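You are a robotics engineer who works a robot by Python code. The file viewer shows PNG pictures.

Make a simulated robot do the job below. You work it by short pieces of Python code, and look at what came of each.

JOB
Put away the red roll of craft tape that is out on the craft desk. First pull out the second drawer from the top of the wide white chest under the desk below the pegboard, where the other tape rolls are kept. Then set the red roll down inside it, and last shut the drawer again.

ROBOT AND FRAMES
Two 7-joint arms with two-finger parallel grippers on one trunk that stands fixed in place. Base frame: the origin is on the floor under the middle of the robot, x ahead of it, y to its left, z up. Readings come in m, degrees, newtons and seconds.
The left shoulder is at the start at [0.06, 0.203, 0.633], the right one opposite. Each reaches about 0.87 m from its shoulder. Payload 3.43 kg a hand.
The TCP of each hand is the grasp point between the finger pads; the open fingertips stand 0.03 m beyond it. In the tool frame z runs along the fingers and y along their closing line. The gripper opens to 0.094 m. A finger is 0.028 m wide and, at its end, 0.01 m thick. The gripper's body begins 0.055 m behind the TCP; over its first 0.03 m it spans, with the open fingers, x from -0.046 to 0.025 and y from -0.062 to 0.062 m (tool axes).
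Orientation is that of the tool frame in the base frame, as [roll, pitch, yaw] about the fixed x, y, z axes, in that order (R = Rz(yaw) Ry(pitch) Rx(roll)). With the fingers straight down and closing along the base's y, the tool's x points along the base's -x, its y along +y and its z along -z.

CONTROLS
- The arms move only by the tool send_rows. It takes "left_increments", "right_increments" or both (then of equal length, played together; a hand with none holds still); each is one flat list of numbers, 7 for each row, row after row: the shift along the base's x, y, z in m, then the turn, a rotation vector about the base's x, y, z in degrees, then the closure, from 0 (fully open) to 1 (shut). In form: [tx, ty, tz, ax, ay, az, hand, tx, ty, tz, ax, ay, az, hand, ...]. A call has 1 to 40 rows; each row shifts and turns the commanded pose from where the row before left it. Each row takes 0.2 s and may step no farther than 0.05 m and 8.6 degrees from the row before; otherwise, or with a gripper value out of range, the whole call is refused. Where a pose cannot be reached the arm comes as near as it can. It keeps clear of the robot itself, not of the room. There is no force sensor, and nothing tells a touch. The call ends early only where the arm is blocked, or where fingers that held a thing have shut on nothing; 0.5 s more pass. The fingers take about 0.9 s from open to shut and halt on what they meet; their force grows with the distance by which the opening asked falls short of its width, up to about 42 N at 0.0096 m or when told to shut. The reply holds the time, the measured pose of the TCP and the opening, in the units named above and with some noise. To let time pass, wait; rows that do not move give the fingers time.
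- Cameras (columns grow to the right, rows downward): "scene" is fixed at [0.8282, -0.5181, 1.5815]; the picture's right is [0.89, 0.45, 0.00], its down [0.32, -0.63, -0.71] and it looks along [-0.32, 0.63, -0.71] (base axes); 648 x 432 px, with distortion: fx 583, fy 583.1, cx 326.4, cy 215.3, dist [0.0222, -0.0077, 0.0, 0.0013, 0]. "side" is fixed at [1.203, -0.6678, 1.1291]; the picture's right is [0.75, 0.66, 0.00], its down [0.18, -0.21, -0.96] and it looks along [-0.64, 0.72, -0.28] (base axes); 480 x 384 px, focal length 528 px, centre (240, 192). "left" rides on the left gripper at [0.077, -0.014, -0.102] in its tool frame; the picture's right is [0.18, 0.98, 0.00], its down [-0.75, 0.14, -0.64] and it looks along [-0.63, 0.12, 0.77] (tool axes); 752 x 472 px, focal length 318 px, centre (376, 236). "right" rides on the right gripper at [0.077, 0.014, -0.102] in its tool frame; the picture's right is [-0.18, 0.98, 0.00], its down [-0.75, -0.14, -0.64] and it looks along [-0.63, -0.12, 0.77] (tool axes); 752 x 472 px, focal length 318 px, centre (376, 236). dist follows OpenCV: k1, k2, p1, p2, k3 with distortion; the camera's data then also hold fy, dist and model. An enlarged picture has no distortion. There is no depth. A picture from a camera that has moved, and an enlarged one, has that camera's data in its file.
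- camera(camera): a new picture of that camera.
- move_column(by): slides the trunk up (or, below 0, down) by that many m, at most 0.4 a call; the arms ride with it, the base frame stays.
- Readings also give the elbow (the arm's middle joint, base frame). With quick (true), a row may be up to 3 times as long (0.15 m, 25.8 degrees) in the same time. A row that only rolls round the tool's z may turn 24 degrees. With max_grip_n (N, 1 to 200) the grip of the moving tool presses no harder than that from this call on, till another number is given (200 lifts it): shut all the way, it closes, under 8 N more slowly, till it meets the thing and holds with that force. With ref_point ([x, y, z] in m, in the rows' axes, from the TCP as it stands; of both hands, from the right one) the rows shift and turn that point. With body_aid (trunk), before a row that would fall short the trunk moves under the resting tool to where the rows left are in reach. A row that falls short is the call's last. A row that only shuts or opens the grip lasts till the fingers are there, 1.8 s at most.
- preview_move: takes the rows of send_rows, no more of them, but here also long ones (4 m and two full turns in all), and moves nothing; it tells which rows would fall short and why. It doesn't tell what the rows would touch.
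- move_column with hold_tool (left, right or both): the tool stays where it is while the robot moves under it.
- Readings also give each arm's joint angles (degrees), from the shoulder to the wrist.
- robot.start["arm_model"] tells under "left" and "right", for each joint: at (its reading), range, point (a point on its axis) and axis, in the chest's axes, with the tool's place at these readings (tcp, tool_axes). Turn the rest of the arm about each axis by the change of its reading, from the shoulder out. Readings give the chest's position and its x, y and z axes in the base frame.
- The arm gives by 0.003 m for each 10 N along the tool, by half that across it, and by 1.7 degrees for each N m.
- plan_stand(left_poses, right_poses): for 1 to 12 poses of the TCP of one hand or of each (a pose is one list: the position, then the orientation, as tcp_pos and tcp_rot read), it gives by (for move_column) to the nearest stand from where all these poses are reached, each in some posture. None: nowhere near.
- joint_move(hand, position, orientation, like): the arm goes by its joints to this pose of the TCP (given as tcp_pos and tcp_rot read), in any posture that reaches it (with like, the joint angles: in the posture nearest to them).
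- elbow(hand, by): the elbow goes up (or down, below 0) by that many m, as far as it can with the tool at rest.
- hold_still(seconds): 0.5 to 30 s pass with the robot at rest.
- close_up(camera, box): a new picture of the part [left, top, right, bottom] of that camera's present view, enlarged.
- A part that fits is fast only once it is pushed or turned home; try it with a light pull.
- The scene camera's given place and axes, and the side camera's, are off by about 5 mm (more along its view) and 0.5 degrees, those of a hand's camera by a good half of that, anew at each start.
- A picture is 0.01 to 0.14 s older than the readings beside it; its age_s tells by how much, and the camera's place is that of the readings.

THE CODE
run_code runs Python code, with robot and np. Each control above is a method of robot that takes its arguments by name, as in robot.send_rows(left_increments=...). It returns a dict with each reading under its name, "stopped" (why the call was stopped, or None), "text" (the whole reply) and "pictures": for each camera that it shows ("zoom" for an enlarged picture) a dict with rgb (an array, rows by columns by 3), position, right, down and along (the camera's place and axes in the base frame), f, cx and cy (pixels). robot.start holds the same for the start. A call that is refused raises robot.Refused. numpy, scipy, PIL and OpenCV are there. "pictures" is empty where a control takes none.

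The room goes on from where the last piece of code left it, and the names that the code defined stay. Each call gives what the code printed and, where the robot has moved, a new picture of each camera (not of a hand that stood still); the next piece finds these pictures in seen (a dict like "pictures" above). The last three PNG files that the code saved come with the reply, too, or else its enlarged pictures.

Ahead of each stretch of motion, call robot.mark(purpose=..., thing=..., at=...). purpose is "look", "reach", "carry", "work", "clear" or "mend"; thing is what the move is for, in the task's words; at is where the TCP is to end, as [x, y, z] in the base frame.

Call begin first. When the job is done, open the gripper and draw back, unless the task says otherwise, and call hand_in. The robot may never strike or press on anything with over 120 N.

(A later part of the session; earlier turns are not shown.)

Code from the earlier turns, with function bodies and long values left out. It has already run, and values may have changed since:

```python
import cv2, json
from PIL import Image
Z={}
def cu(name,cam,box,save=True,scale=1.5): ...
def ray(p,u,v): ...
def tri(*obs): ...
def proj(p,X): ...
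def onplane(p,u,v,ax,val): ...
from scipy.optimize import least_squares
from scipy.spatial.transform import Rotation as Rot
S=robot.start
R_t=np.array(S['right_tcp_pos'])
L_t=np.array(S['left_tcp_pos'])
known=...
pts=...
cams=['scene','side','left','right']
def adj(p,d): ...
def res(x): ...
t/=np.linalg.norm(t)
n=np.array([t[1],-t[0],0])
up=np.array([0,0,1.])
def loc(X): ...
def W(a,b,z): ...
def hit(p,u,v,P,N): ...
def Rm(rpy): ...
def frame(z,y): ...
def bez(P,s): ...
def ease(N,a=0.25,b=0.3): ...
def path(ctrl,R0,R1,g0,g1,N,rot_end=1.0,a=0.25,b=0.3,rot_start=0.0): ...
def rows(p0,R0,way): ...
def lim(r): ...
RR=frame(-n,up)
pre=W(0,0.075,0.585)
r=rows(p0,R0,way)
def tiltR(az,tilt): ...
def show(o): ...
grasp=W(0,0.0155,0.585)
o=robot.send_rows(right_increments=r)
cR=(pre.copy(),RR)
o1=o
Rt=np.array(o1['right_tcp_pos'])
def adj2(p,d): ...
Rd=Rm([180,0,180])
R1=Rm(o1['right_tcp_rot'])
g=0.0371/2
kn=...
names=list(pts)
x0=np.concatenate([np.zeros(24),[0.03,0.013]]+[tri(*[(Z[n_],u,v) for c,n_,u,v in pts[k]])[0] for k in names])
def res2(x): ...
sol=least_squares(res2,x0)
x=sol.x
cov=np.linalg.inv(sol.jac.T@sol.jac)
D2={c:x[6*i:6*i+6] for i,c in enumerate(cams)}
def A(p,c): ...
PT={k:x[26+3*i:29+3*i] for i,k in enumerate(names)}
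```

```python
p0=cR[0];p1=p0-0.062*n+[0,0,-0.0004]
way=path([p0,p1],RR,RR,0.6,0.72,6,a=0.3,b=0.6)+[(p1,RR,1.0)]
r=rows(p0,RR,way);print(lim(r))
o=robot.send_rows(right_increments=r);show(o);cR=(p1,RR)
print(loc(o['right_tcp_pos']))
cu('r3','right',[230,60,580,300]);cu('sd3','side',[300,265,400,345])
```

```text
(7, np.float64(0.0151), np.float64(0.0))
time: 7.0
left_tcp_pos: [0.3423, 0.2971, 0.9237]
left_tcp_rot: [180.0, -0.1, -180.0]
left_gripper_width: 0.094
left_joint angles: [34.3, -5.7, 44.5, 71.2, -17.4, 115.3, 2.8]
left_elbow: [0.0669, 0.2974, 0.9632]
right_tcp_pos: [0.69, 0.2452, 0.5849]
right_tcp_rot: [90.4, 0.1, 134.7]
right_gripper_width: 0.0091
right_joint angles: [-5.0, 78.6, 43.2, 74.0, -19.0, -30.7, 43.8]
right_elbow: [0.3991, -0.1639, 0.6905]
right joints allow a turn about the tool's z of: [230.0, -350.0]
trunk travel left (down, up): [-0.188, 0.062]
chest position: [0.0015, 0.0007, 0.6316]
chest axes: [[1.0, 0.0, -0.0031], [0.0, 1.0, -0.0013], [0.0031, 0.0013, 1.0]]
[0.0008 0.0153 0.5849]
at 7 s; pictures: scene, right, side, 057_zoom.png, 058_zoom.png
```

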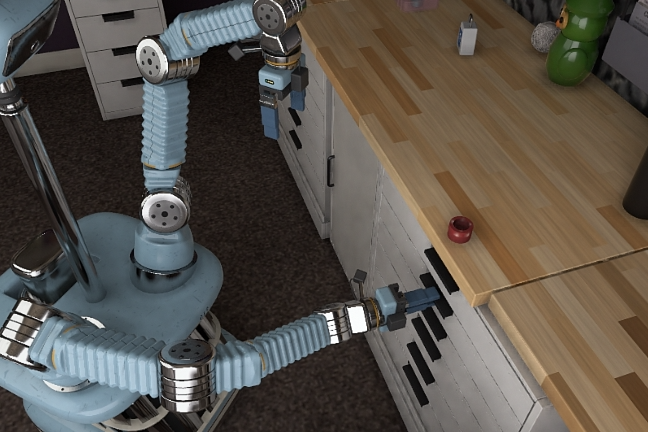

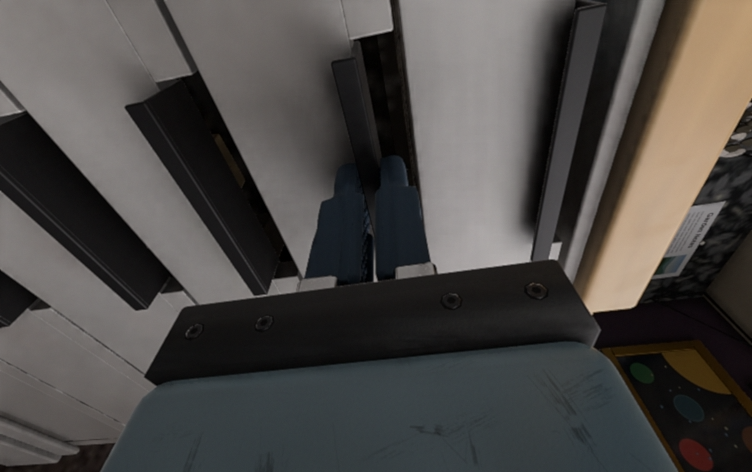

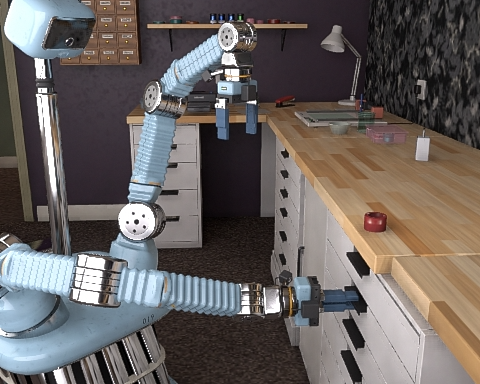

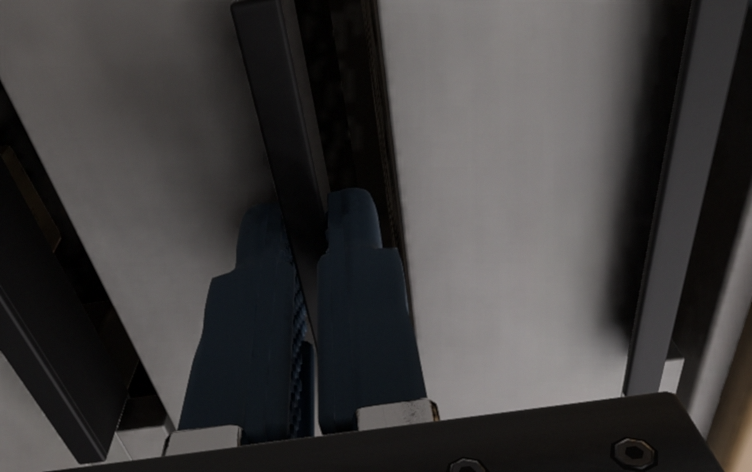

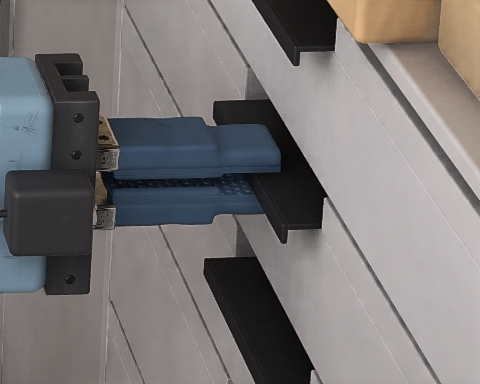

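```python
p0=cR[0];pshut=p0.copy();meas_shut=np.array(o['right_tcp_pos']);p1=p0+0.24*n
robot.mark(purpose="work",thing="second drawer from the top: pull it out",at=[float(v) for v in p1])
r=rows(p0,RR,path([p0,p1],RR,RR,1,1,15,a=0.3,b=0.35));print(lim(r))
o=robot.send_rows(right_increments=r);show(o);cR=(p1,RR)
print(loc(o['right_tcp_pos']))
pl=robot.camera(camera='left')['pictures']['left'];Image.fromarray(pl['rgb']).save('left_now.png')
```

```text
(15, np.float64(0.0209), np.float64(0.0))
time: 10.2
left_tcp_pos: [0.3432, 0.2962, 0.924]
left_tcp_rot: [-179.9, -0.2, 180.0]
left_gripper_width: 0.094
left_joint angles: [34.3, -5.7, 44.5, 71.2, -17.4, 115.3, 2.8]
left_elbow: [0.0689, 0.2961, 0.9663]
right_tcp_pos: [0.5258, 0.0827, 0.5846]
right_tcp_rot: [90.2, 0.1, 134.6]
right_gripper_width: 0.0092
right_joint angles: [18.6, 56.5, 43.8, 129.2, -21.0, -56.6, 42.8]
right_elbow: [0.3528, -0.3281, 0.7663]
right joints allow a turn about the tool's z of: [220.0, -330.0]
trunk travel left (down, up): [-0.188, 0.062]
chest position: [0.0037, 0.0018, 0.6317]
chest axes: [[1.0, 0.0004, -0.004], [-0.0005, 1.0, -0.002], [0.004, 0.002, 1.0]]
[0.0005 0.2463 0.5846]
at 10 s; pictures: scene, right, side, left_now.png
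```

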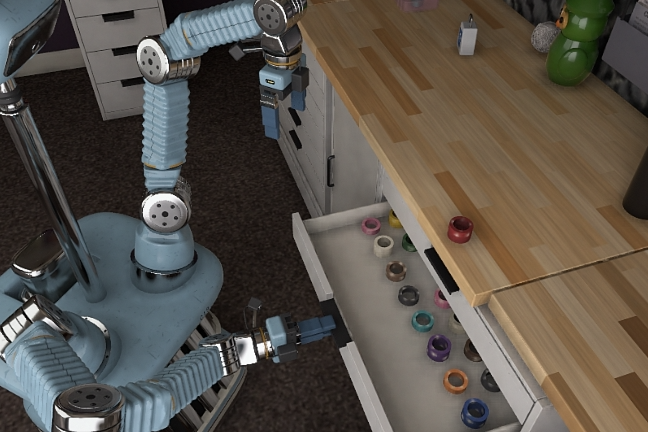

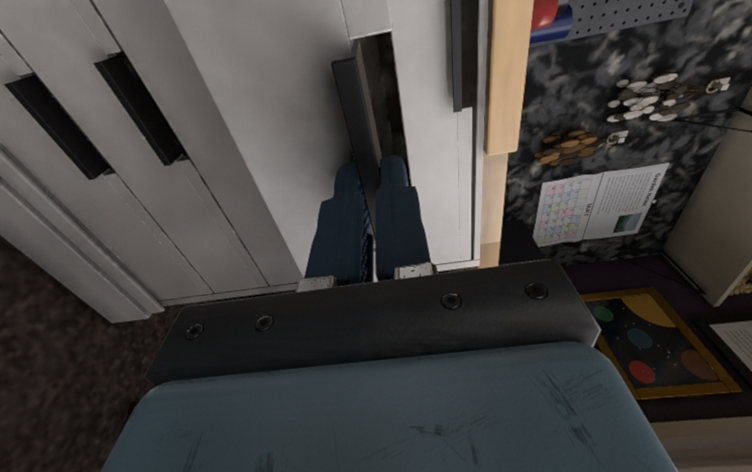

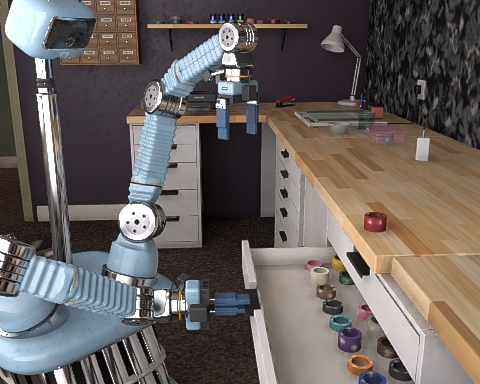

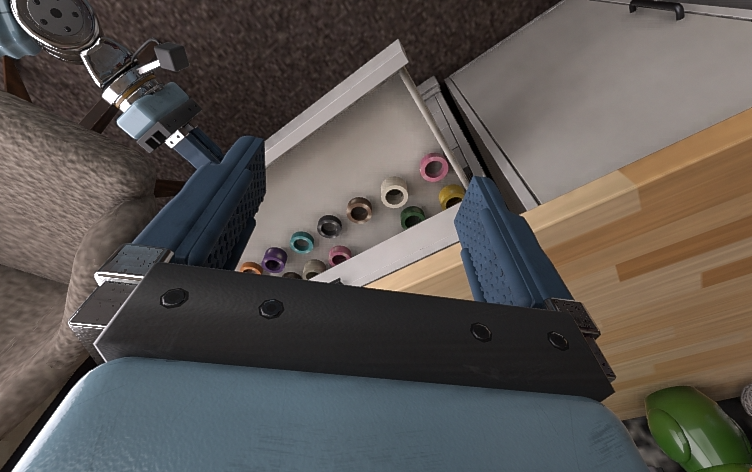

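```python
print(robot.camera(camera='scene')['text'])
cu('sc4','scene',[280,190,496,334]);cu('sd4','side',[230,230,420,382]);cu('l4','left',[230,30,560,290])
```

```text
taken
at 10 s; pictures: 064_zoom.png, 065_zoom.png, 066_zoom.png
```

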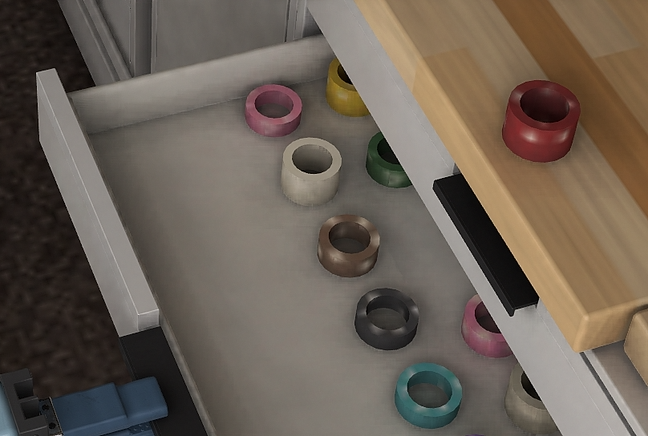

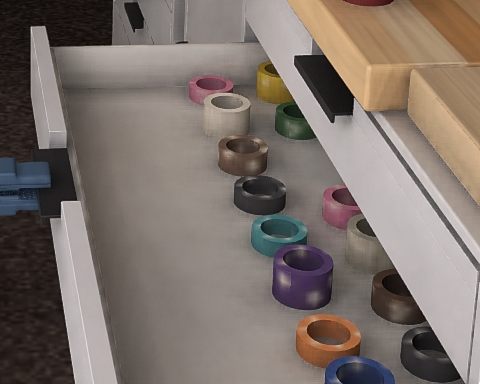

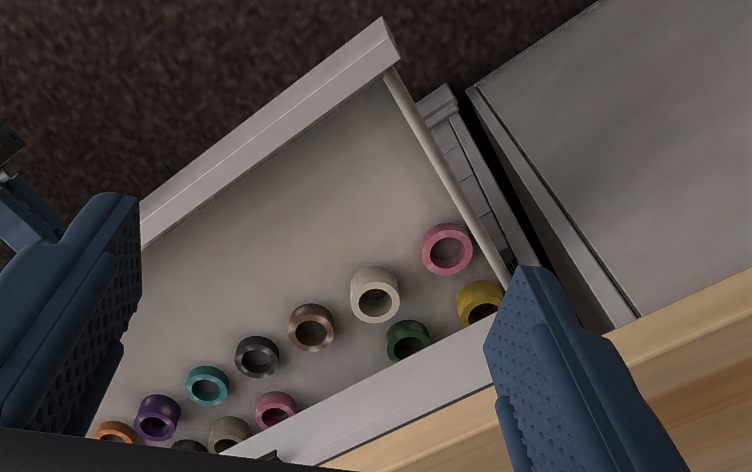

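```python
a,b,c=A(Z['sc4'],'scene'),A(Z['sd4'],'side'),A(Z['l4'],'left')
rolls={}
for k,ob in {'pink':[(a,273.5,102),(b,211,83.5),(c,447,252)],'cream':[(a,312,158),(b,227,102),(c,375,302)],'brown':[(a,350,237),(b,243,145.5),(c,311,332)],'black':[(a,387,312),(b,260,186.5),(c,257,361)],'teal':[(a,429,388),(b,279,227),(c,206,390)],'purple':[(b,303,258),(c,156,425)]}.items():
    X,e=tri(*ob);rolls[k]=X;print(k,loc(X),e)
for k,ob in {'front top outer far':[(a,37,73),(b,31,27),(c,389,35)],'front top inner far':[(a,55,69),(b,45,27),(c,400,58)],'front bottom far':[(a,40,140),(c,381,16)],'side top front':[(a,68,95),(b,50,46),(c,388,72)],'notch far inner':[(a,158,310),(b,66,131)]}.items():
    X,e=tri(*ob);print(k,loc(X),e)
cu('sd5','side',[300,275,380,339]);cu('sc5','scene',[355,240,463,312]);cu('sd6','side',[240,235,340,315])
```

```text
pink [-0.2667  0.0284  0.5545] [0.001, 0.0004, 0.0013]
cream [-0.189   0.0278  0.5688] [0.0007, 0.0005, 0.0011]
brown [-0.1145  0.027   0.5583] [0.001, 0.0008, 0.0015]
black [-0.0443  0.0265  0.5536] [0.0004, 0.0006, 0.0007]
teal [0.0266 0.0264 0.5542] [0.0006, 0.0004, 0.0009]
purple [0.0977 0.026  0.5678] [0.0012, 0.0012]
front top outer far [-0.3121  0.214   0.6037] [0.0009, 0.0005, 0.0005]
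front top inner far [-0.3114  0.1991  0.6038] [0.0005, 0.0004, 0.0002]
front bottom far [-0.3113  0.214   0.5262] [0.0004, 0.0004]
side top front [-0.299   0.1933  0.5863] [0.0018, 0.0019, 0.001]
notch far inner [-0.0607  0.1981  0.605 ] [0.0, 0.0]
at 10 s; pictures: 067_zoom.png, 068_zoom.png, 069_zoom.png
```

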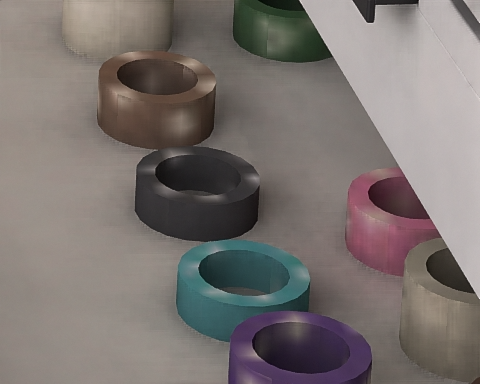

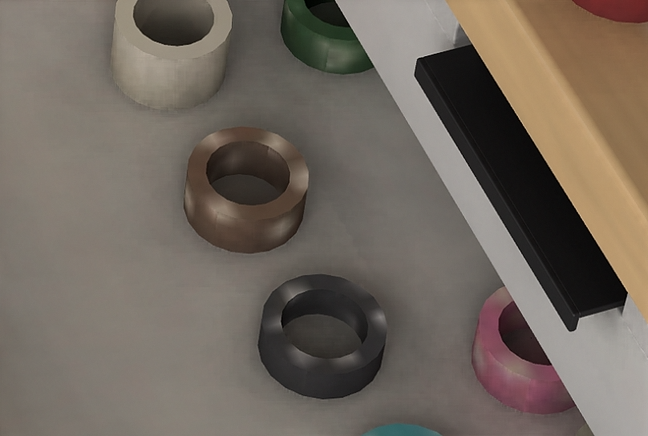

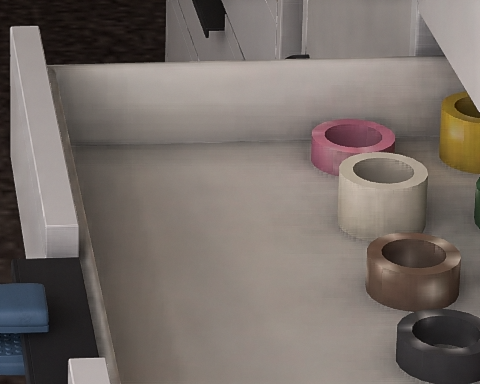

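```python
def height(p,C,top,bot):
    Pt=hit(p,*top,C,up);o_,d=ray(p,*bot);h=np.array([d[0],d[1],0]);Pb=hit(p,*bot,Pt,h/np.linalg.norm(h))
    return np.round([np.linalg.norm(Pt-C),Pt[2]-Pb[2],Pb[2]],4)
s5=A(Z['sd5'],'side');s6=A(Z['sd6'],'side');c5=A(Z['sc5'],'scene')
print('brown',height(s5,rolls['brown'],(157,104),(155,146)),height(c5,rolls['brown'],(246,219),(243,252)))
print('black',height(s5,rolls['black'],(198,204),(197,237)),height(c5,rolls['black'],(321,373),(318,398)))
print('cream',height(s6,rolls['cream'],(384,191),(382,239)),height(c5,rolls['cream'],(171,59),(166,109)))
print('red',height(A(Z['sd_r'],'side'),PT['roll'],(244,173),(239,255)),height(A(Z['sc_r'],'scene'),PT['roll'],(325,235),(314,297)))
print('wall foot',loc(hit(s6,200,143,W(-0.295,0,0.5),t)))
print('inner front wall',loc(hit(s6,120,375,np.array([0,0,0.5385]),up)),loc(hit(s6,120,375,np.array([0,0,0.586]),up)),loc(hit(a,215,432,np.array([0,0,0.5385]),up)),loc(hit(a,215,432,np.array([0,0,0.586]),up)))
```

```text
brown [0.0229 0.0181 0.5402] [0.0229 0.0195 0.5388]
black [0.0227 0.0135 0.5401] [0.0235 0.015  0.5386]
cream [0.0249 0.027  0.5418] [0.0232 0.0294 0.5394]
red [0.0221 0.0299 0.7402] [0.0234 0.0287 0.7413]
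wall foot [-0.295   0.1088  0.5387]
inner front wall [-0.0392  0.1795  0.5385] [0.0451 0.1885 0.586 ] [0.0045 0.1772 0.5385] [0.0334 0.1897 0.586 ]
at 10 s; pictures: none, as the robot has not moved
```

```python
oP=o
TL=37
RG=tiltR(0,TL);RP=tiltR(-45,TL)
roll=PT['roll'].copy()
G=np.array([roll[0]-0.008,roll[1],0.7765]);zG=RG.as_matrix()[:,2]
preG=G-0.065*zG
pL=np.array(S['left_tcp_pos']);RL=Rm(S['left_tcp_rot'])
wayL=path([pL,pL+[0.15,0,0],G-0.14*zG,preG],RL,RG,0,0.15,13,rot_end=0.95)
rL=rows(pL,RL,wayL);print(lim(rL))
PL=W(-0.08-0.008,0.11,0.7765-0.740+0.5392)
car=path([G,G+[0,0,0.06],PL+[0,0,0.36],PL+[0,0,0.15],PL],RG,RP,1,1,16,rot_end=0.7)
print(robot.preview_move(left_increments=rows(pL,RL,wayL+[(G,RG,0.15)]+car))['text'])
for p,R,g in car: print(loc(p))
```

```text
(13, np.float64(0.034), np.float64(3.73))
every row is in reach
[-0.0268 -0.0424  0.7827]
[-0.0292 -0.0363  0.7991]
[-0.0356 -0.0205  0.8194]
[-0.0455  0.0042  0.8357]
[-0.0572  0.0333  0.84  ]
[-0.068   0.0603  0.8277]
[-0.0757  0.0794  0.8034]
[-0.0806  0.0916  0.7743]
[-0.0838  0.0995  0.7435]
[-0.0858  0.1044  0.712 ]
[-0.087   0.1075  0.6802]
[-0.0876  0.1091  0.6484]
[-0.0879  0.1098  0.6193]
[-0.088  0.11   0.596]
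[-0.088   0.11    0.5809]
[-0.088   0.11    0.5757]
at 10 s; pictures: scene, side
```

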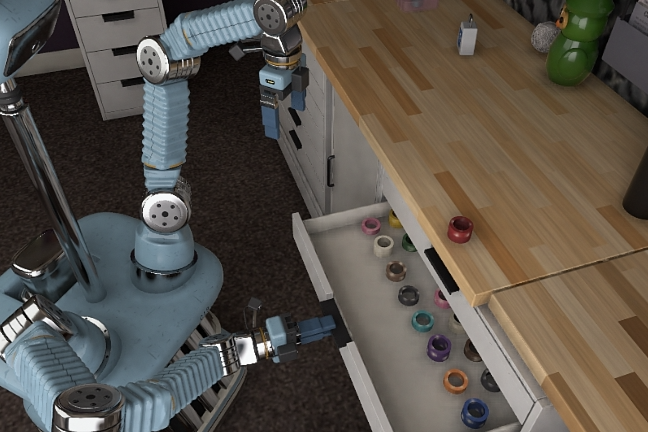

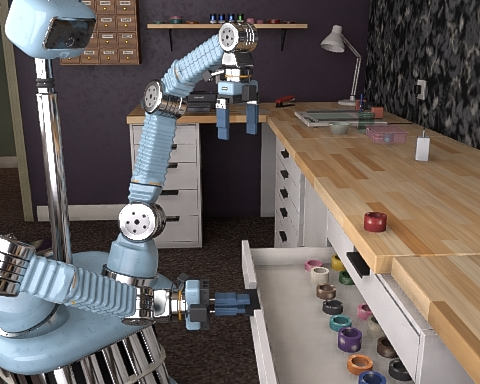

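```python
p0=cR[0];p1=p0-0.008*n
wayR=path([p0,p1],RR,RR,1,1,2)+[(p1,RR,1.0)]*(len(wayL)-2)
robot.mark(purpose="reach",thing="red roll of craft tape",at=[float(v) for v in G])
o=robot.send_rows(left_increments=rL,right_increments=rows(p0,RR,wayR));show(o);cR=(p1,RR);cL=(preG.copy(),RG)
print(loc(o['right_tcp_pos']),preG)
o2=o
cu('l7','left',[230,40,560,290]);cu('sd7','side',[310,150,420,238]);cu('sc7','scene',[385,170,500,247])
```

```text
time: 14.0
left_tcp_pos: [0.671, 0.3058, 0.8313]
left_tcp_rot: [-179.9, 36.8, 179.9]
left_gripper_width: 0.0802
left_joint angles: [21.0, 30.3, 46.4, 55.8, -49.3, 70.2, 12.0]
left_elbow: [0.2508, 0.342, 0.8833]
right_tcp_pos: [0.5257, 0.0826, 0.5845]
right_tcp_rot: [90.2, 0.0, 134.4]
right_gripper_width: 0.0092
right_joint angles: [18.3, 56.7, 43.7, 129.1, -20.7, -56.8, 42.6]
right_elbow: [0.3543, -0.3302, 0.7661]
left joints allow a turn about the tool's z of: [190.0, -170.0]
right joints allow a turn about the tool's z of: [220.0, -330.0]
trunk travel left (down, up): [-0.188, 0.062]
chest position: [0.002, 0.0013, 0.6315]
chest axes: [[1.0, 0.0, -0.0034], [0.0, 1.0, -0.0007], [0.0034, 0.0007, 1.0]]
[0.0005 0.2464 0.5845] [0.67291349 0.30563748 0.82841131]
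at 14 s; pictures: scene, left, side, 073_zoom.png, 074_zoom.png, 075_zoom.png
```

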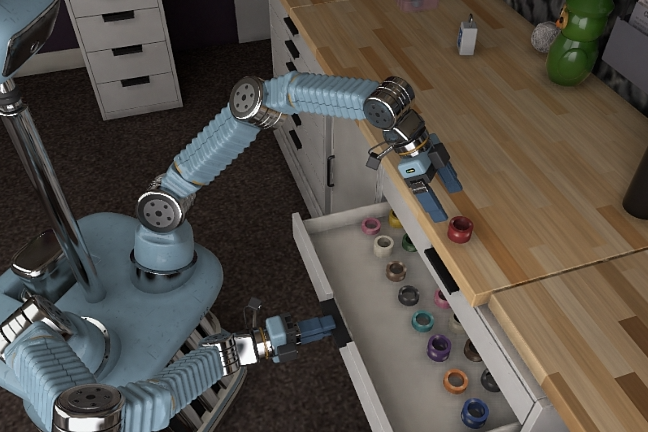

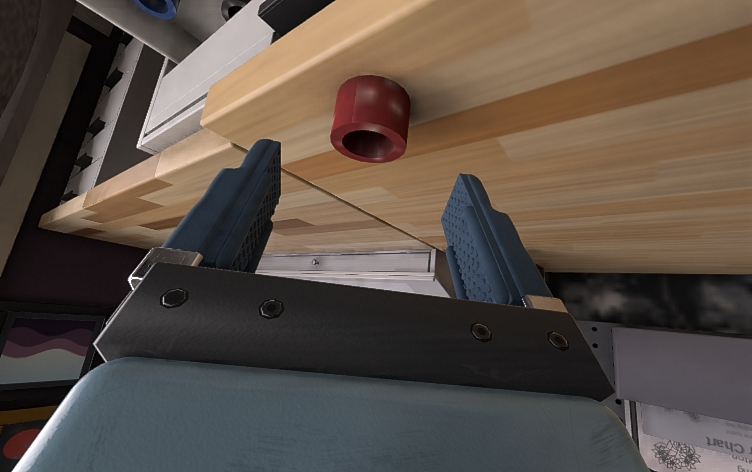

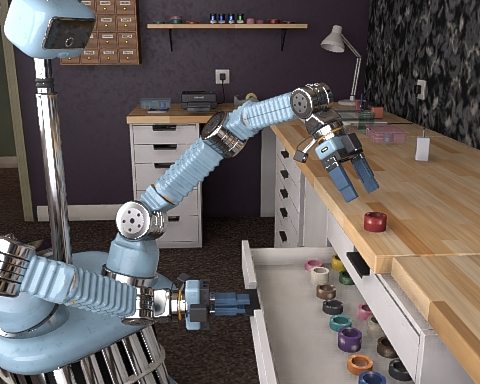

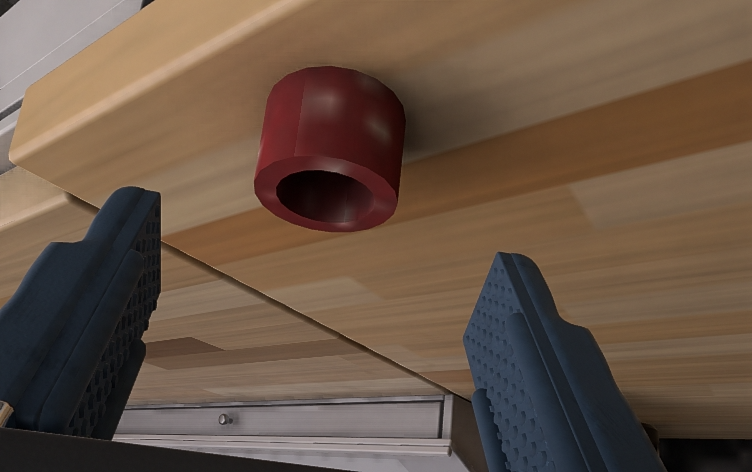

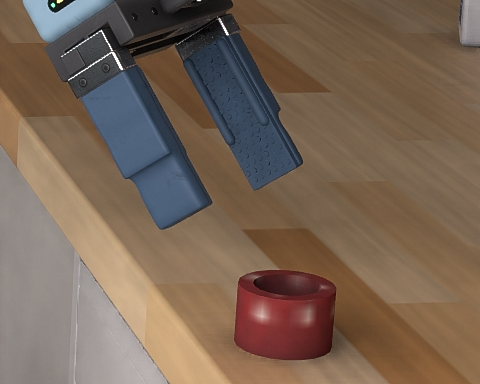

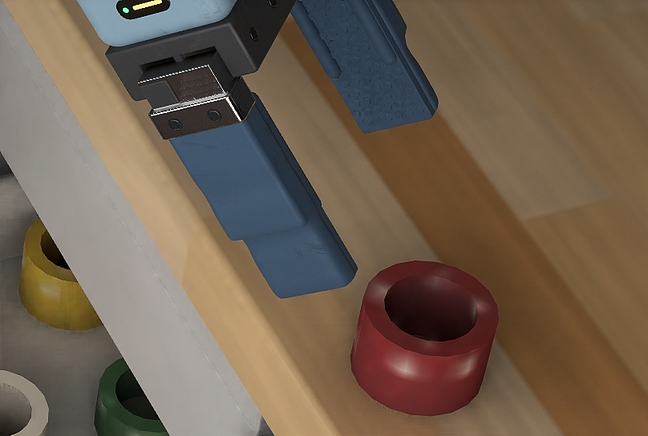

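```python
l7,s7,c7=A(Z['l7'],'left'),A(Z['sd7'],'side'),A(Z['sc7'],'scene')
print('roll',tri((l7,325,198),(s7,286,285),(c7,431,308)), hit(l7,325,198,roll,up))
print('far finger tip corners',tri((l7,498,252),(s7,254,190),(c7,363,133)),tri((l7,463,339),(s7,301,165),(c7,433,118)))
T=np.array(o2['left_tcp_pos']);Rl=Rm(o2['left_tcp_rot'])
print([np.round(T+Rl.apply([sx*0.013,0.0401,0.03]),4) for sx in(1,-1)])
print(Z['l7']['position'],T+Rl.apply([0.077,-0.014,-0.102]))
```

```text
roll (array([0.7199, 0.3045, 0.7704]), [0.0008, 0.0003, 0.0005]) [0.7192984  0.30400139 0.77006125]
far finger tip corners (array([0.6781, 0.345 , 0.8003]), [0.0013, 0.0008, 0.0006]) (array([0.7009, 0.3459, 0.8164]), [0.0021, 0.0021, 0.0009])
[array([0.6787, 0.3458, 0.7994]), array([0.6995, 0.3458, 0.815 ])]
[0.5498 0.292  0.8661] [0.5482048  0.29219234 0.86686922]
at 14 s; pictures: none, as the robot has not moved
```

```python
G=np.array([0.7127,0.3047,0.7757])
p0=cL[0]
way=path([p0,G],RG,RG,0.15,0.25,6,a=0.3,b=0.6)+[(G,RG,1.0)]
o=robot.send_rows(left_increments=rows(p0,RG,way),max_grip_n=20);show(o);cL=(G.copy(),RG);o3=o
cu('l8','left',[230,60,560,310]);cu('sd8','side',[325,170,425,250]);cu('sc8','scene',[400,185,515,262])
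```

```text
time: 17.8
left_tcp_pos: [0.7112, 0.3031, 0.7777]
left_tcp_rot: [-179.9, 36.7, -180.0]
left_gripper_width: 0.0407
left_joint angles: [19.6, 36.6, 43.4, 54.5, -51.6, 64.9, 12.6]
left_elbow: [0.2801, 0.3411, 0.8595]
right_tcp_pos: [0.5257, 0.0826, 0.5845]
right_tcp_rot: [90.2, 0.0, 134.4]
right_gripper_width: 0.0092
right_joint angles: [18.3, 56.7, 43.7, 129.1, -20.7, -56.8, 42.6]
right_elbow: [0.3543, -0.3302, 0.7661]
left joints allow a turn about the tool's z of: [190.0, -170.0]
trunk travel left (down, up): [-0.188, 0.062]
chest position: [0.0021, 0.0013, 0.6315]
chest axes: [[1.0, 0.0, -0.0035], [0.0, 1.0, -0.0007], [0.0035, 0.0007, 1.0]]
at 18 s; pictures: scene, left, side, 078_zoom.png, 079_zoom.png, 080_zoom.png
```

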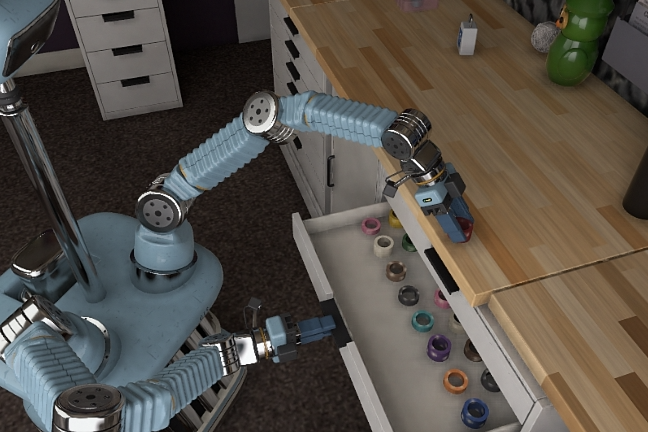

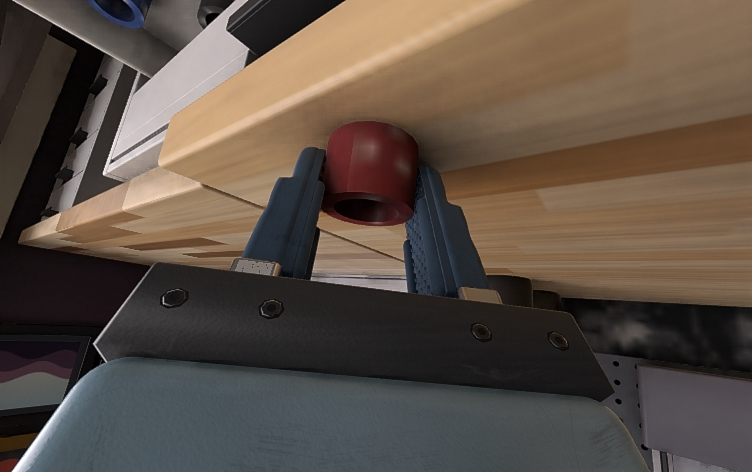

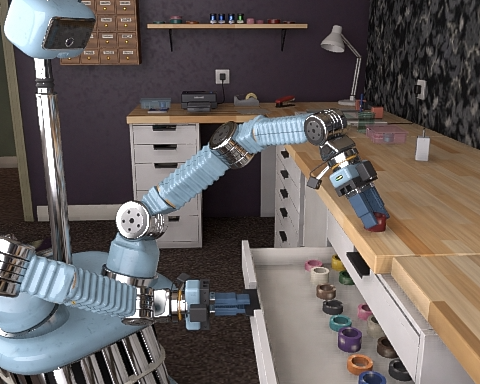

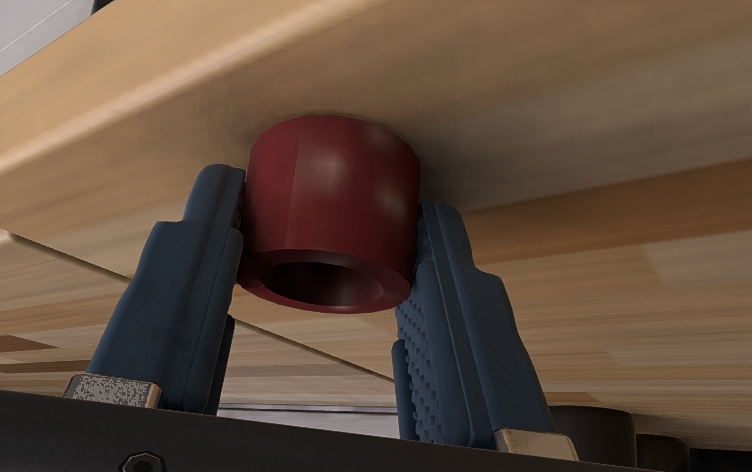

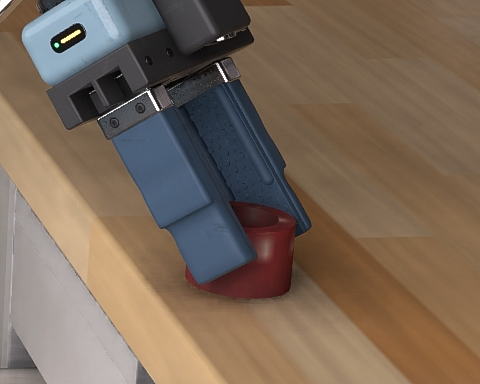

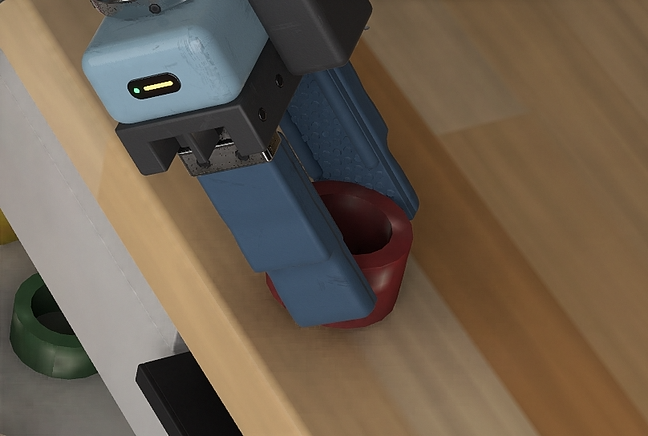

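```python
def overlay(p,C,Rr,name=None,crop=None):
    im=np.ascontiguousarray(p['rgb']).copy()
    im=np.clip(255*(im/255.)**0.7,0,255).astype(np.uint8)
    for rad,dz,col in((0.0228,0.015,(0,255,0)),(0.0153,0.015,(0,255,255)),(0.0228,-0.015,(255,255,0))):
        for a_ in np.linspace(0,2*np.pi,60,endpoint=False):
            u,v=proj(p,C+Rr.apply([rad*np.cos(a_),rad*np.sin(a_),dz]));cv2.circle(im,(int(round(u)),int(round(v))),1,col,-1)
    if name: Image.fromarray(im).save(name)
    return im
C0=np.array([0.7197,0.3037,0.7552])
for k,c_ in(('l8','left'),('sd8','side'),('sc8','scene')): overlay(A(Z[k],c_),C0,Rot.identity(),'ov_'+k+'.png')
```

```text
at 18 s; pictures: ov_l8.png, ov_sd8.png, ov_sc8.png
```

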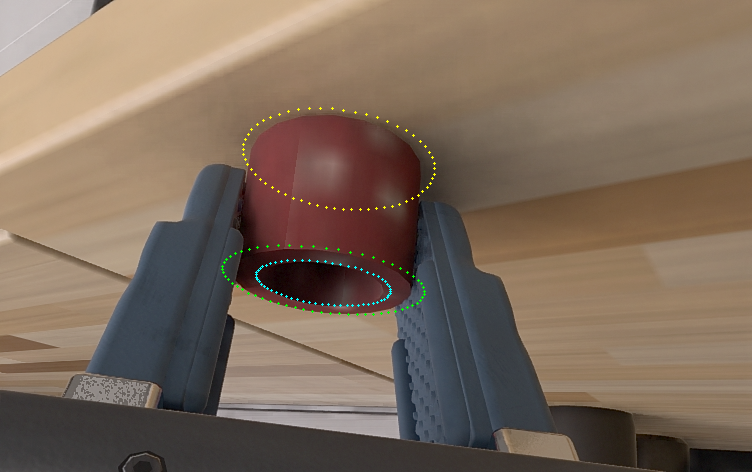

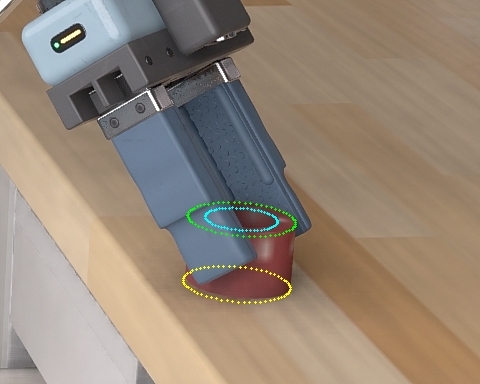

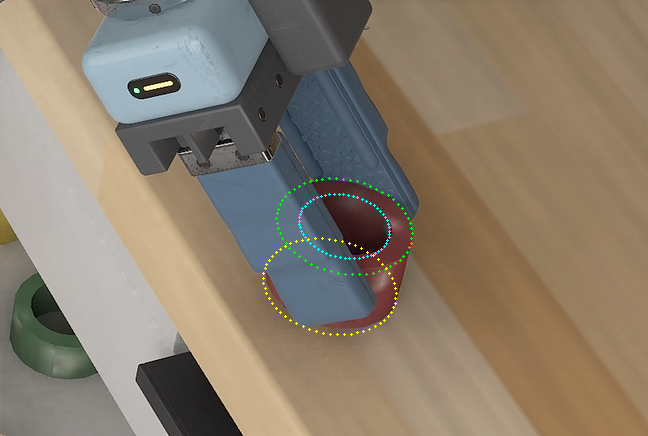

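```python
PL=W(-0.08-0.008,0.11,G[2]-0.7402+0.5392)
hov=PL+[0,0,0.015]
car=[(G,RG,1.0)]+path([G,G+[0,0,0.05],PL+[0,0,0.33],PL+[0,0,0.16],hov],RG,RP,1,1,15,rot_end=0.7,b=0.35)
r=rows(G,RG,car);print(lim(r))
print([ (loc(p)[1].round(3),round(p[2]-0.037,3)) for p,R,g in car])
robot.mark(purpose="carry",thing="red roll of craft tape, into the open drawer",at=[float(v) for v in PL])
o=robot.send_rows(left_increments=r,max_grip_n=8);show(o);cL=(hov.copy(),RP);o4=o
print(loc(o['left_tcp_pos']),loc(hov))
cu('l9','left',[230,60,560,310]);cu('sd9','side',[245,260,345,340]);cu('sc9','scene',[305,245,420,322])
```

```text
(16, np.float64(0.0321), np.float64(5.47))
[(np.float64(-0.043), np.float64(0.739)), (np.float64(-0.042), np.float64(0.745)), (np.float64(-0.033), np.float64(0.761)), (np.float64(-0.013), np.float64(0.779)), (np.float64(0.014), np.float64(0.79)), (np.float64(0.044), np.float64(0.788)), (np.float64(0.069), np.float64(0.771)), (np.float64(0.086), np.float64(0.745)), (np.float64(0.097), np.float64(0.716)), (np.float64(0.104), np.float64(0.684)), (np.float64(0.107), np.float64(0.652)), (np.float64(0.109), np.float64(0.621)), (np.float64(0.11), np.float64(0.593)), (np.float64(0.11), np.float64(0.571)), (np.float64(0.11), np.float64(0.557)), (np.float64(0.11), np.float64(0.553))]
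time: 21.4
left_tcp_pos: [0.5621, 0.2425, 0.5895]
left_tcp_rot: [-179.3, 37.1, 135.5]
left_gripper_width: 0.0416
left_joint angles: [58.8, 31.5, 63.5, 107.5, -32.5, 35.0, -31.6]
left_elbow: [0.1878, 0.441, 0.8498]
right_tcp_pos: [0.5257, 0.0825, 0.5845]
right_tcp_rot: [90.3, 0.0, 134.6]
right_gripper_width: 0.0092
right_joint angles: [18.5, 56.7, 43.7, 129.0, -21.2, -56.4, 42.8]
right_elbow: [0.3536, -0.3263, 0.7625]
left joints allow a turn about the tool's z of: [170.0, -280.0]
trunk travel left (down, up): [-0.188, 0.062]
chest position: [0.0019, 0.0014, 0.6317]
chest axes: [[1.0, 0.0, -0.0033], [0.0, 1.0, -0.0009], [0.0033, 0.0009, 1.0]]
[-0.0874  0.1079  0.5895] [-0.088   0.11    0.5897]
at 21 s; pictures: scene, left, side, 083_zoom.png, 084_zoom.png, 085_zoom.png
```

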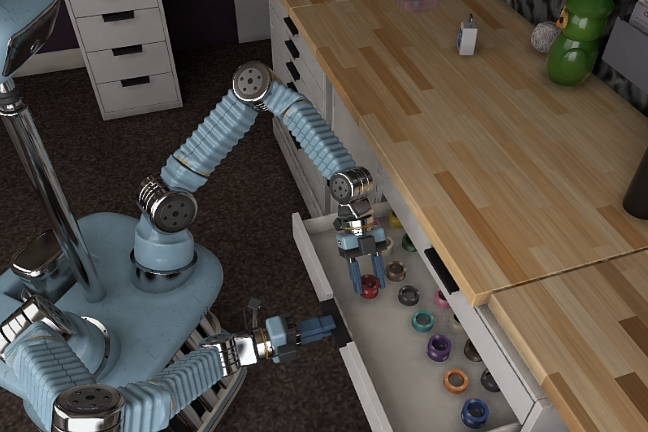

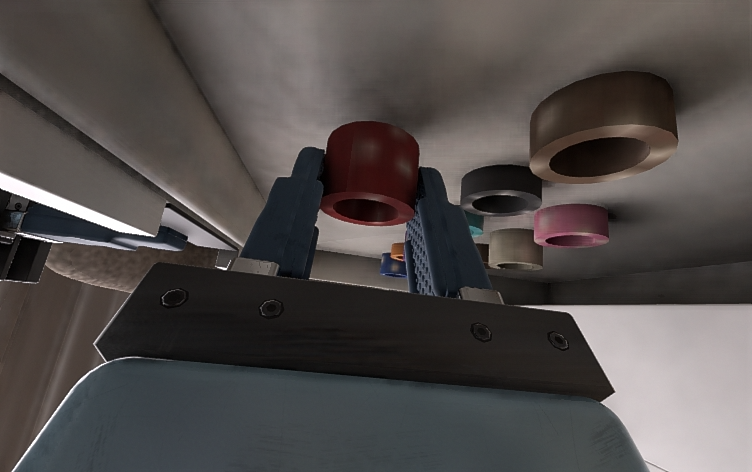

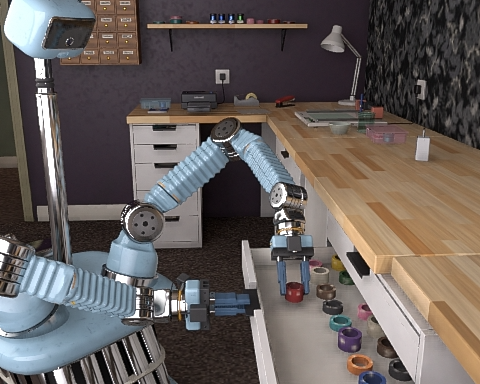

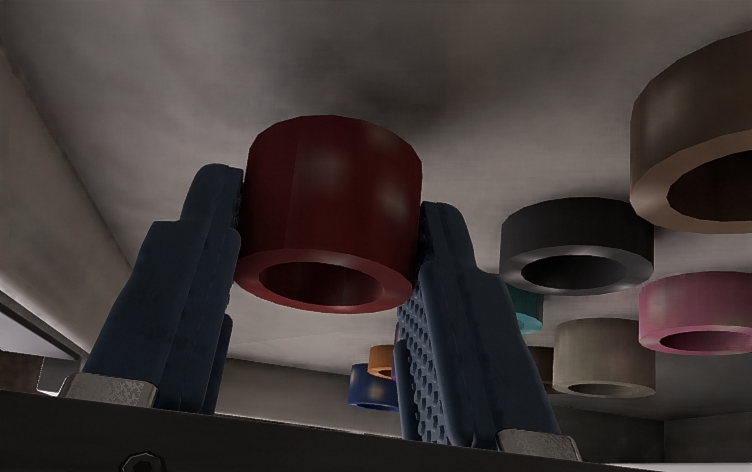

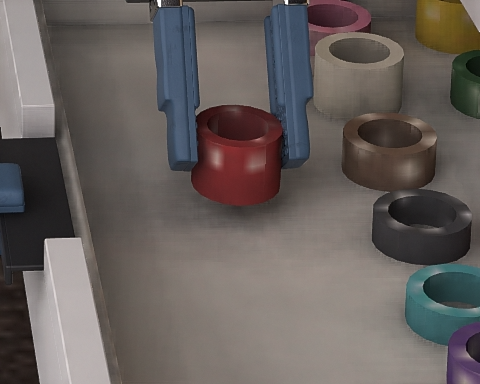

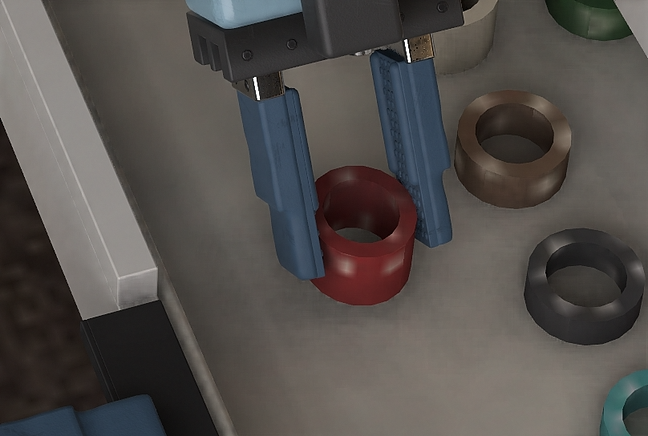

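```python
l9,s9,c9=A(Z['l9'],'left'),A(Z['sd9'],'side'),A(Z['sc9'],'scene')
X,e=tri((l9,321,283),(s9,239,126),(c9,363,211));print(loc(X),e)
print(height(s9,X,(238,148),(236,205)))
Xb,e=tri((l9,578,272),(s9,422,210),(c9,586,269));print('black',loc(Xb),e,height(l9,Xb,(576,246),(572,198)))
print(o4['left_tcp_pos'][2]-(o3['left_tcp_pos'][2]-0.7403)-0.5392)
```

```text
[-0.0799  0.1073  0.5813] [0.0004, 0.0007, 0.0006]
[0.0214 0.0296 0.5517]
black [-0.0462  0.0254  0.553 ] [0.0002, 0.0004, 0.0004] [0.0212 0.0148 0.5382]
0.012900000000000023
at 21 s; pictures: none, as the robot has not moved
```

```python
p0=cL[0];p1=p0+[0,0,-0.0133]
way=path([p0,p1],RP,RP,1,1,3,a=0.2,b=0.7)+[(p1,RP,1.0)]
o=robot.send_rows(left_increments=rows(p0,RP,way));print(loc(o['left_tcp_pos']),o['left_gripper_width'],o['stopped']);cL=(p1,RP)
if o['left_tcp_pos'][2]<0.5785 and not o['stopped']:
    p2=W(-0.17,0.13,0.76)
    robot.mark(purpose="clear",thing="red roll of craft tape",at=[float(v) for v in p2])
    way=[(p1,RP,0.3)]+path([p1,p1+[0,0,0.09]-0.01*t,p2],RP,RP,0.3,0.0,9,rot_start=0.45,a=0.4,b=0.35)
    r=rows(p1,RP,way);print(lim(r))
    o=robot.send_rows(left_increments=r);show(o);cL=(p2,RP)
    cu('sd10','side',[230,230,420,382]);cu('sc10','scene',[280,190,496,334])
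```

```text
[-0.0885  0.1085  0.5788] 0.0416 None
at 22 s; pictures: scene, left, side
```

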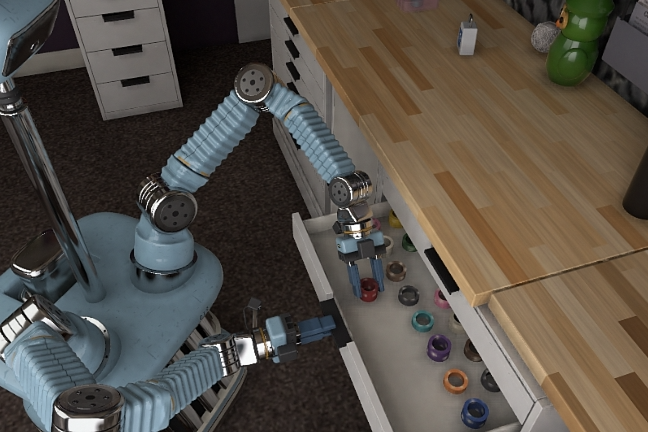

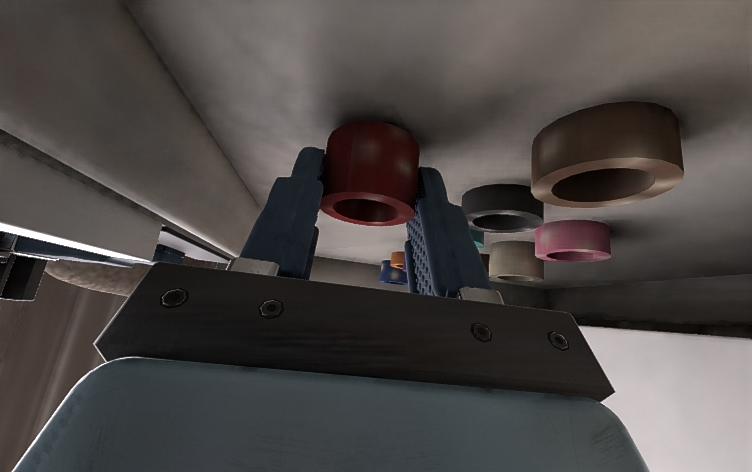

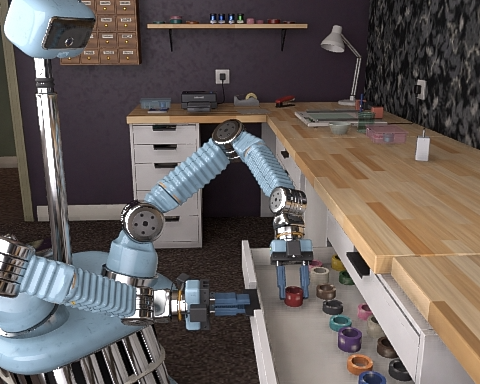

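```python
cu('l11','left',[230,60,560,310]);cu('sd11','side',[245,260,345,340]);cu('sc11','scene',[305,245,420,322])
print(Z['l11']['position'],Z['l9']['position'],o['left_tcp_rot'])
for k,k0,bx in(('sd11','sd9',(195,110,285,200)),('sc11','sc9',(325,170,415,295))):
    a_=Z[k0]['rgb'][bx[1]:bx[3],bx[0]:bx[2]];m=cv2.matchTemplate(Z[k]['rgb'],a_,cv2.TM_CCOEFF_NORMED);_,mx,_,ml=cv2.minMaxLoc(m);print(k,mx,ml[0]-bx[0],ml[1]-bx[1])
    Z[k]['sh']=(ml[0]-bx[0],ml[1]-bx[1])
X,e=tri((A(Z['l11'],'left'),321,283),(A(Z['sd11'],'side'),239+Z['sd11']['sh'][0],126+Z['sd11']['sh'][1]),(A(Z['sc11'],'scene'),363+Z['sc11']['sh'][0],211+Z['sc11']['sh'][1]));print(loc(X),e)
```

```text
[0.4649 0.3197 0.6119] [0.4659 0.3224 0.6245] [-179.3, 37.1, 135.5]
sd11 0.9748053550720215 -3 21
sc11 0.9593466520309448 -4 18
[-0.0803  0.1088  0.5699] [0.0014, 0.0009, 0.0011]
at 22 s; pictures: 089_zoom.png, 090_zoom.png, 091_zoom.png
```

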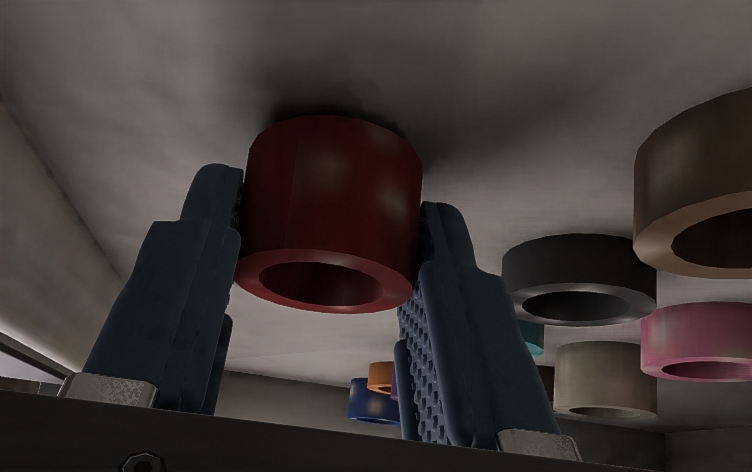

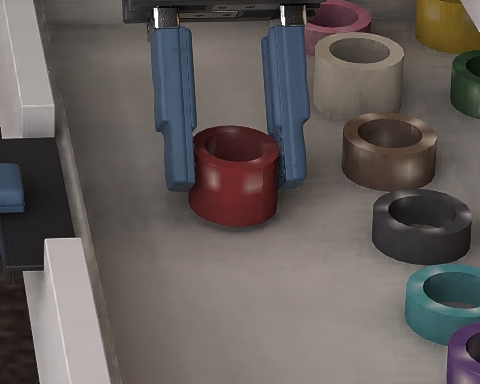

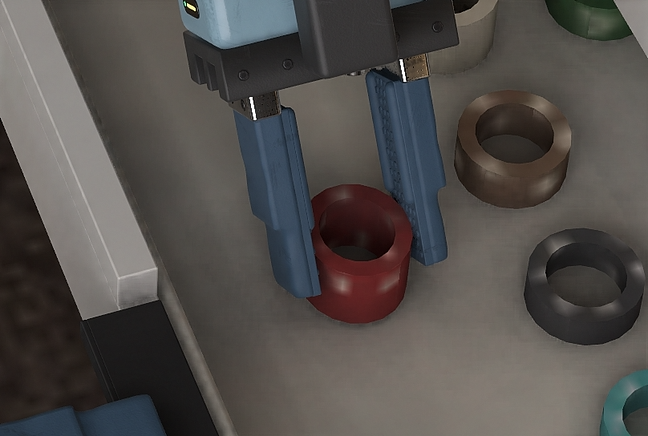

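```python
p0=cL[0];p1=p0+[0,0,-0.002]
o=robot.send_rows(left_increments=rows(p0,RP,[(p1,RP,1.0)]));print(loc(o['left_tcp_pos']),o['left_gripper_width'],o['stopped']);cL=(p1,RP)
p2=W(-0.17,0.13,0.76)
robot.mark(purpose="clear",thing="red roll of craft tape",at=[float(v) for v in p2])
way=[(p1,RP,0.3)]+path([p1,p1+[0,0,0.09]-0.01*t,p2],RP,RP,0.3,0.0,9,rot_start=0.45,a=0.4,b=0.35)
r=rows(p1,RP,way);print(lim(r))
o=robot.send_rows(left_increments=r);show(o);cL=(p2,RP)
cu('sd10','side',[230,230,420,382]);cu('sc10','scene',[280,190,496,334])
```

```text
[-0.089   0.1104  0.5757] 0.0416 None
(10, np.float64(0.0314), np.float64(0.0))
time: 25.5
left_tcp_pos: [0.4874, 0.284, 0.7589]
left_tcp_rot: [-179.7, 37.2, 135.2]
left_gripper_width: 0.0923
left_joint angles: [97.1, 18.7, 105.0, 100.5, -14.9, 58.4, -40.2]
left_elbow: [0.0818, 0.4124, 0.9025]
right_tcp_pos: [0.5258, 0.0827, 0.5845]
right_tcp_rot: [90.3, 0.0, 134.6]
right_gripper_width: 0.0092
right_joint angles: [18.5, 56.8, 43.7, 128.9, -21.2, -56.3, 42.8]
right_elbow: [0.3536, -0.3263, 0.7625]
left joints allow a turn about the tool's z of: [170.0, -230.0]
trunk travel left (down, up): [-0.188, 0.062]
chest position: [0.0006, 0.0007, 0.6312]
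chest axes: [[1.0, 0.0, -0.0028], [0.0, 1.0, -0.0009], [0.0028, 0.0009, 1.0]]
at 26 s; pictures: scene, left, side, 094_zoom.png, 095_zoom.png
```

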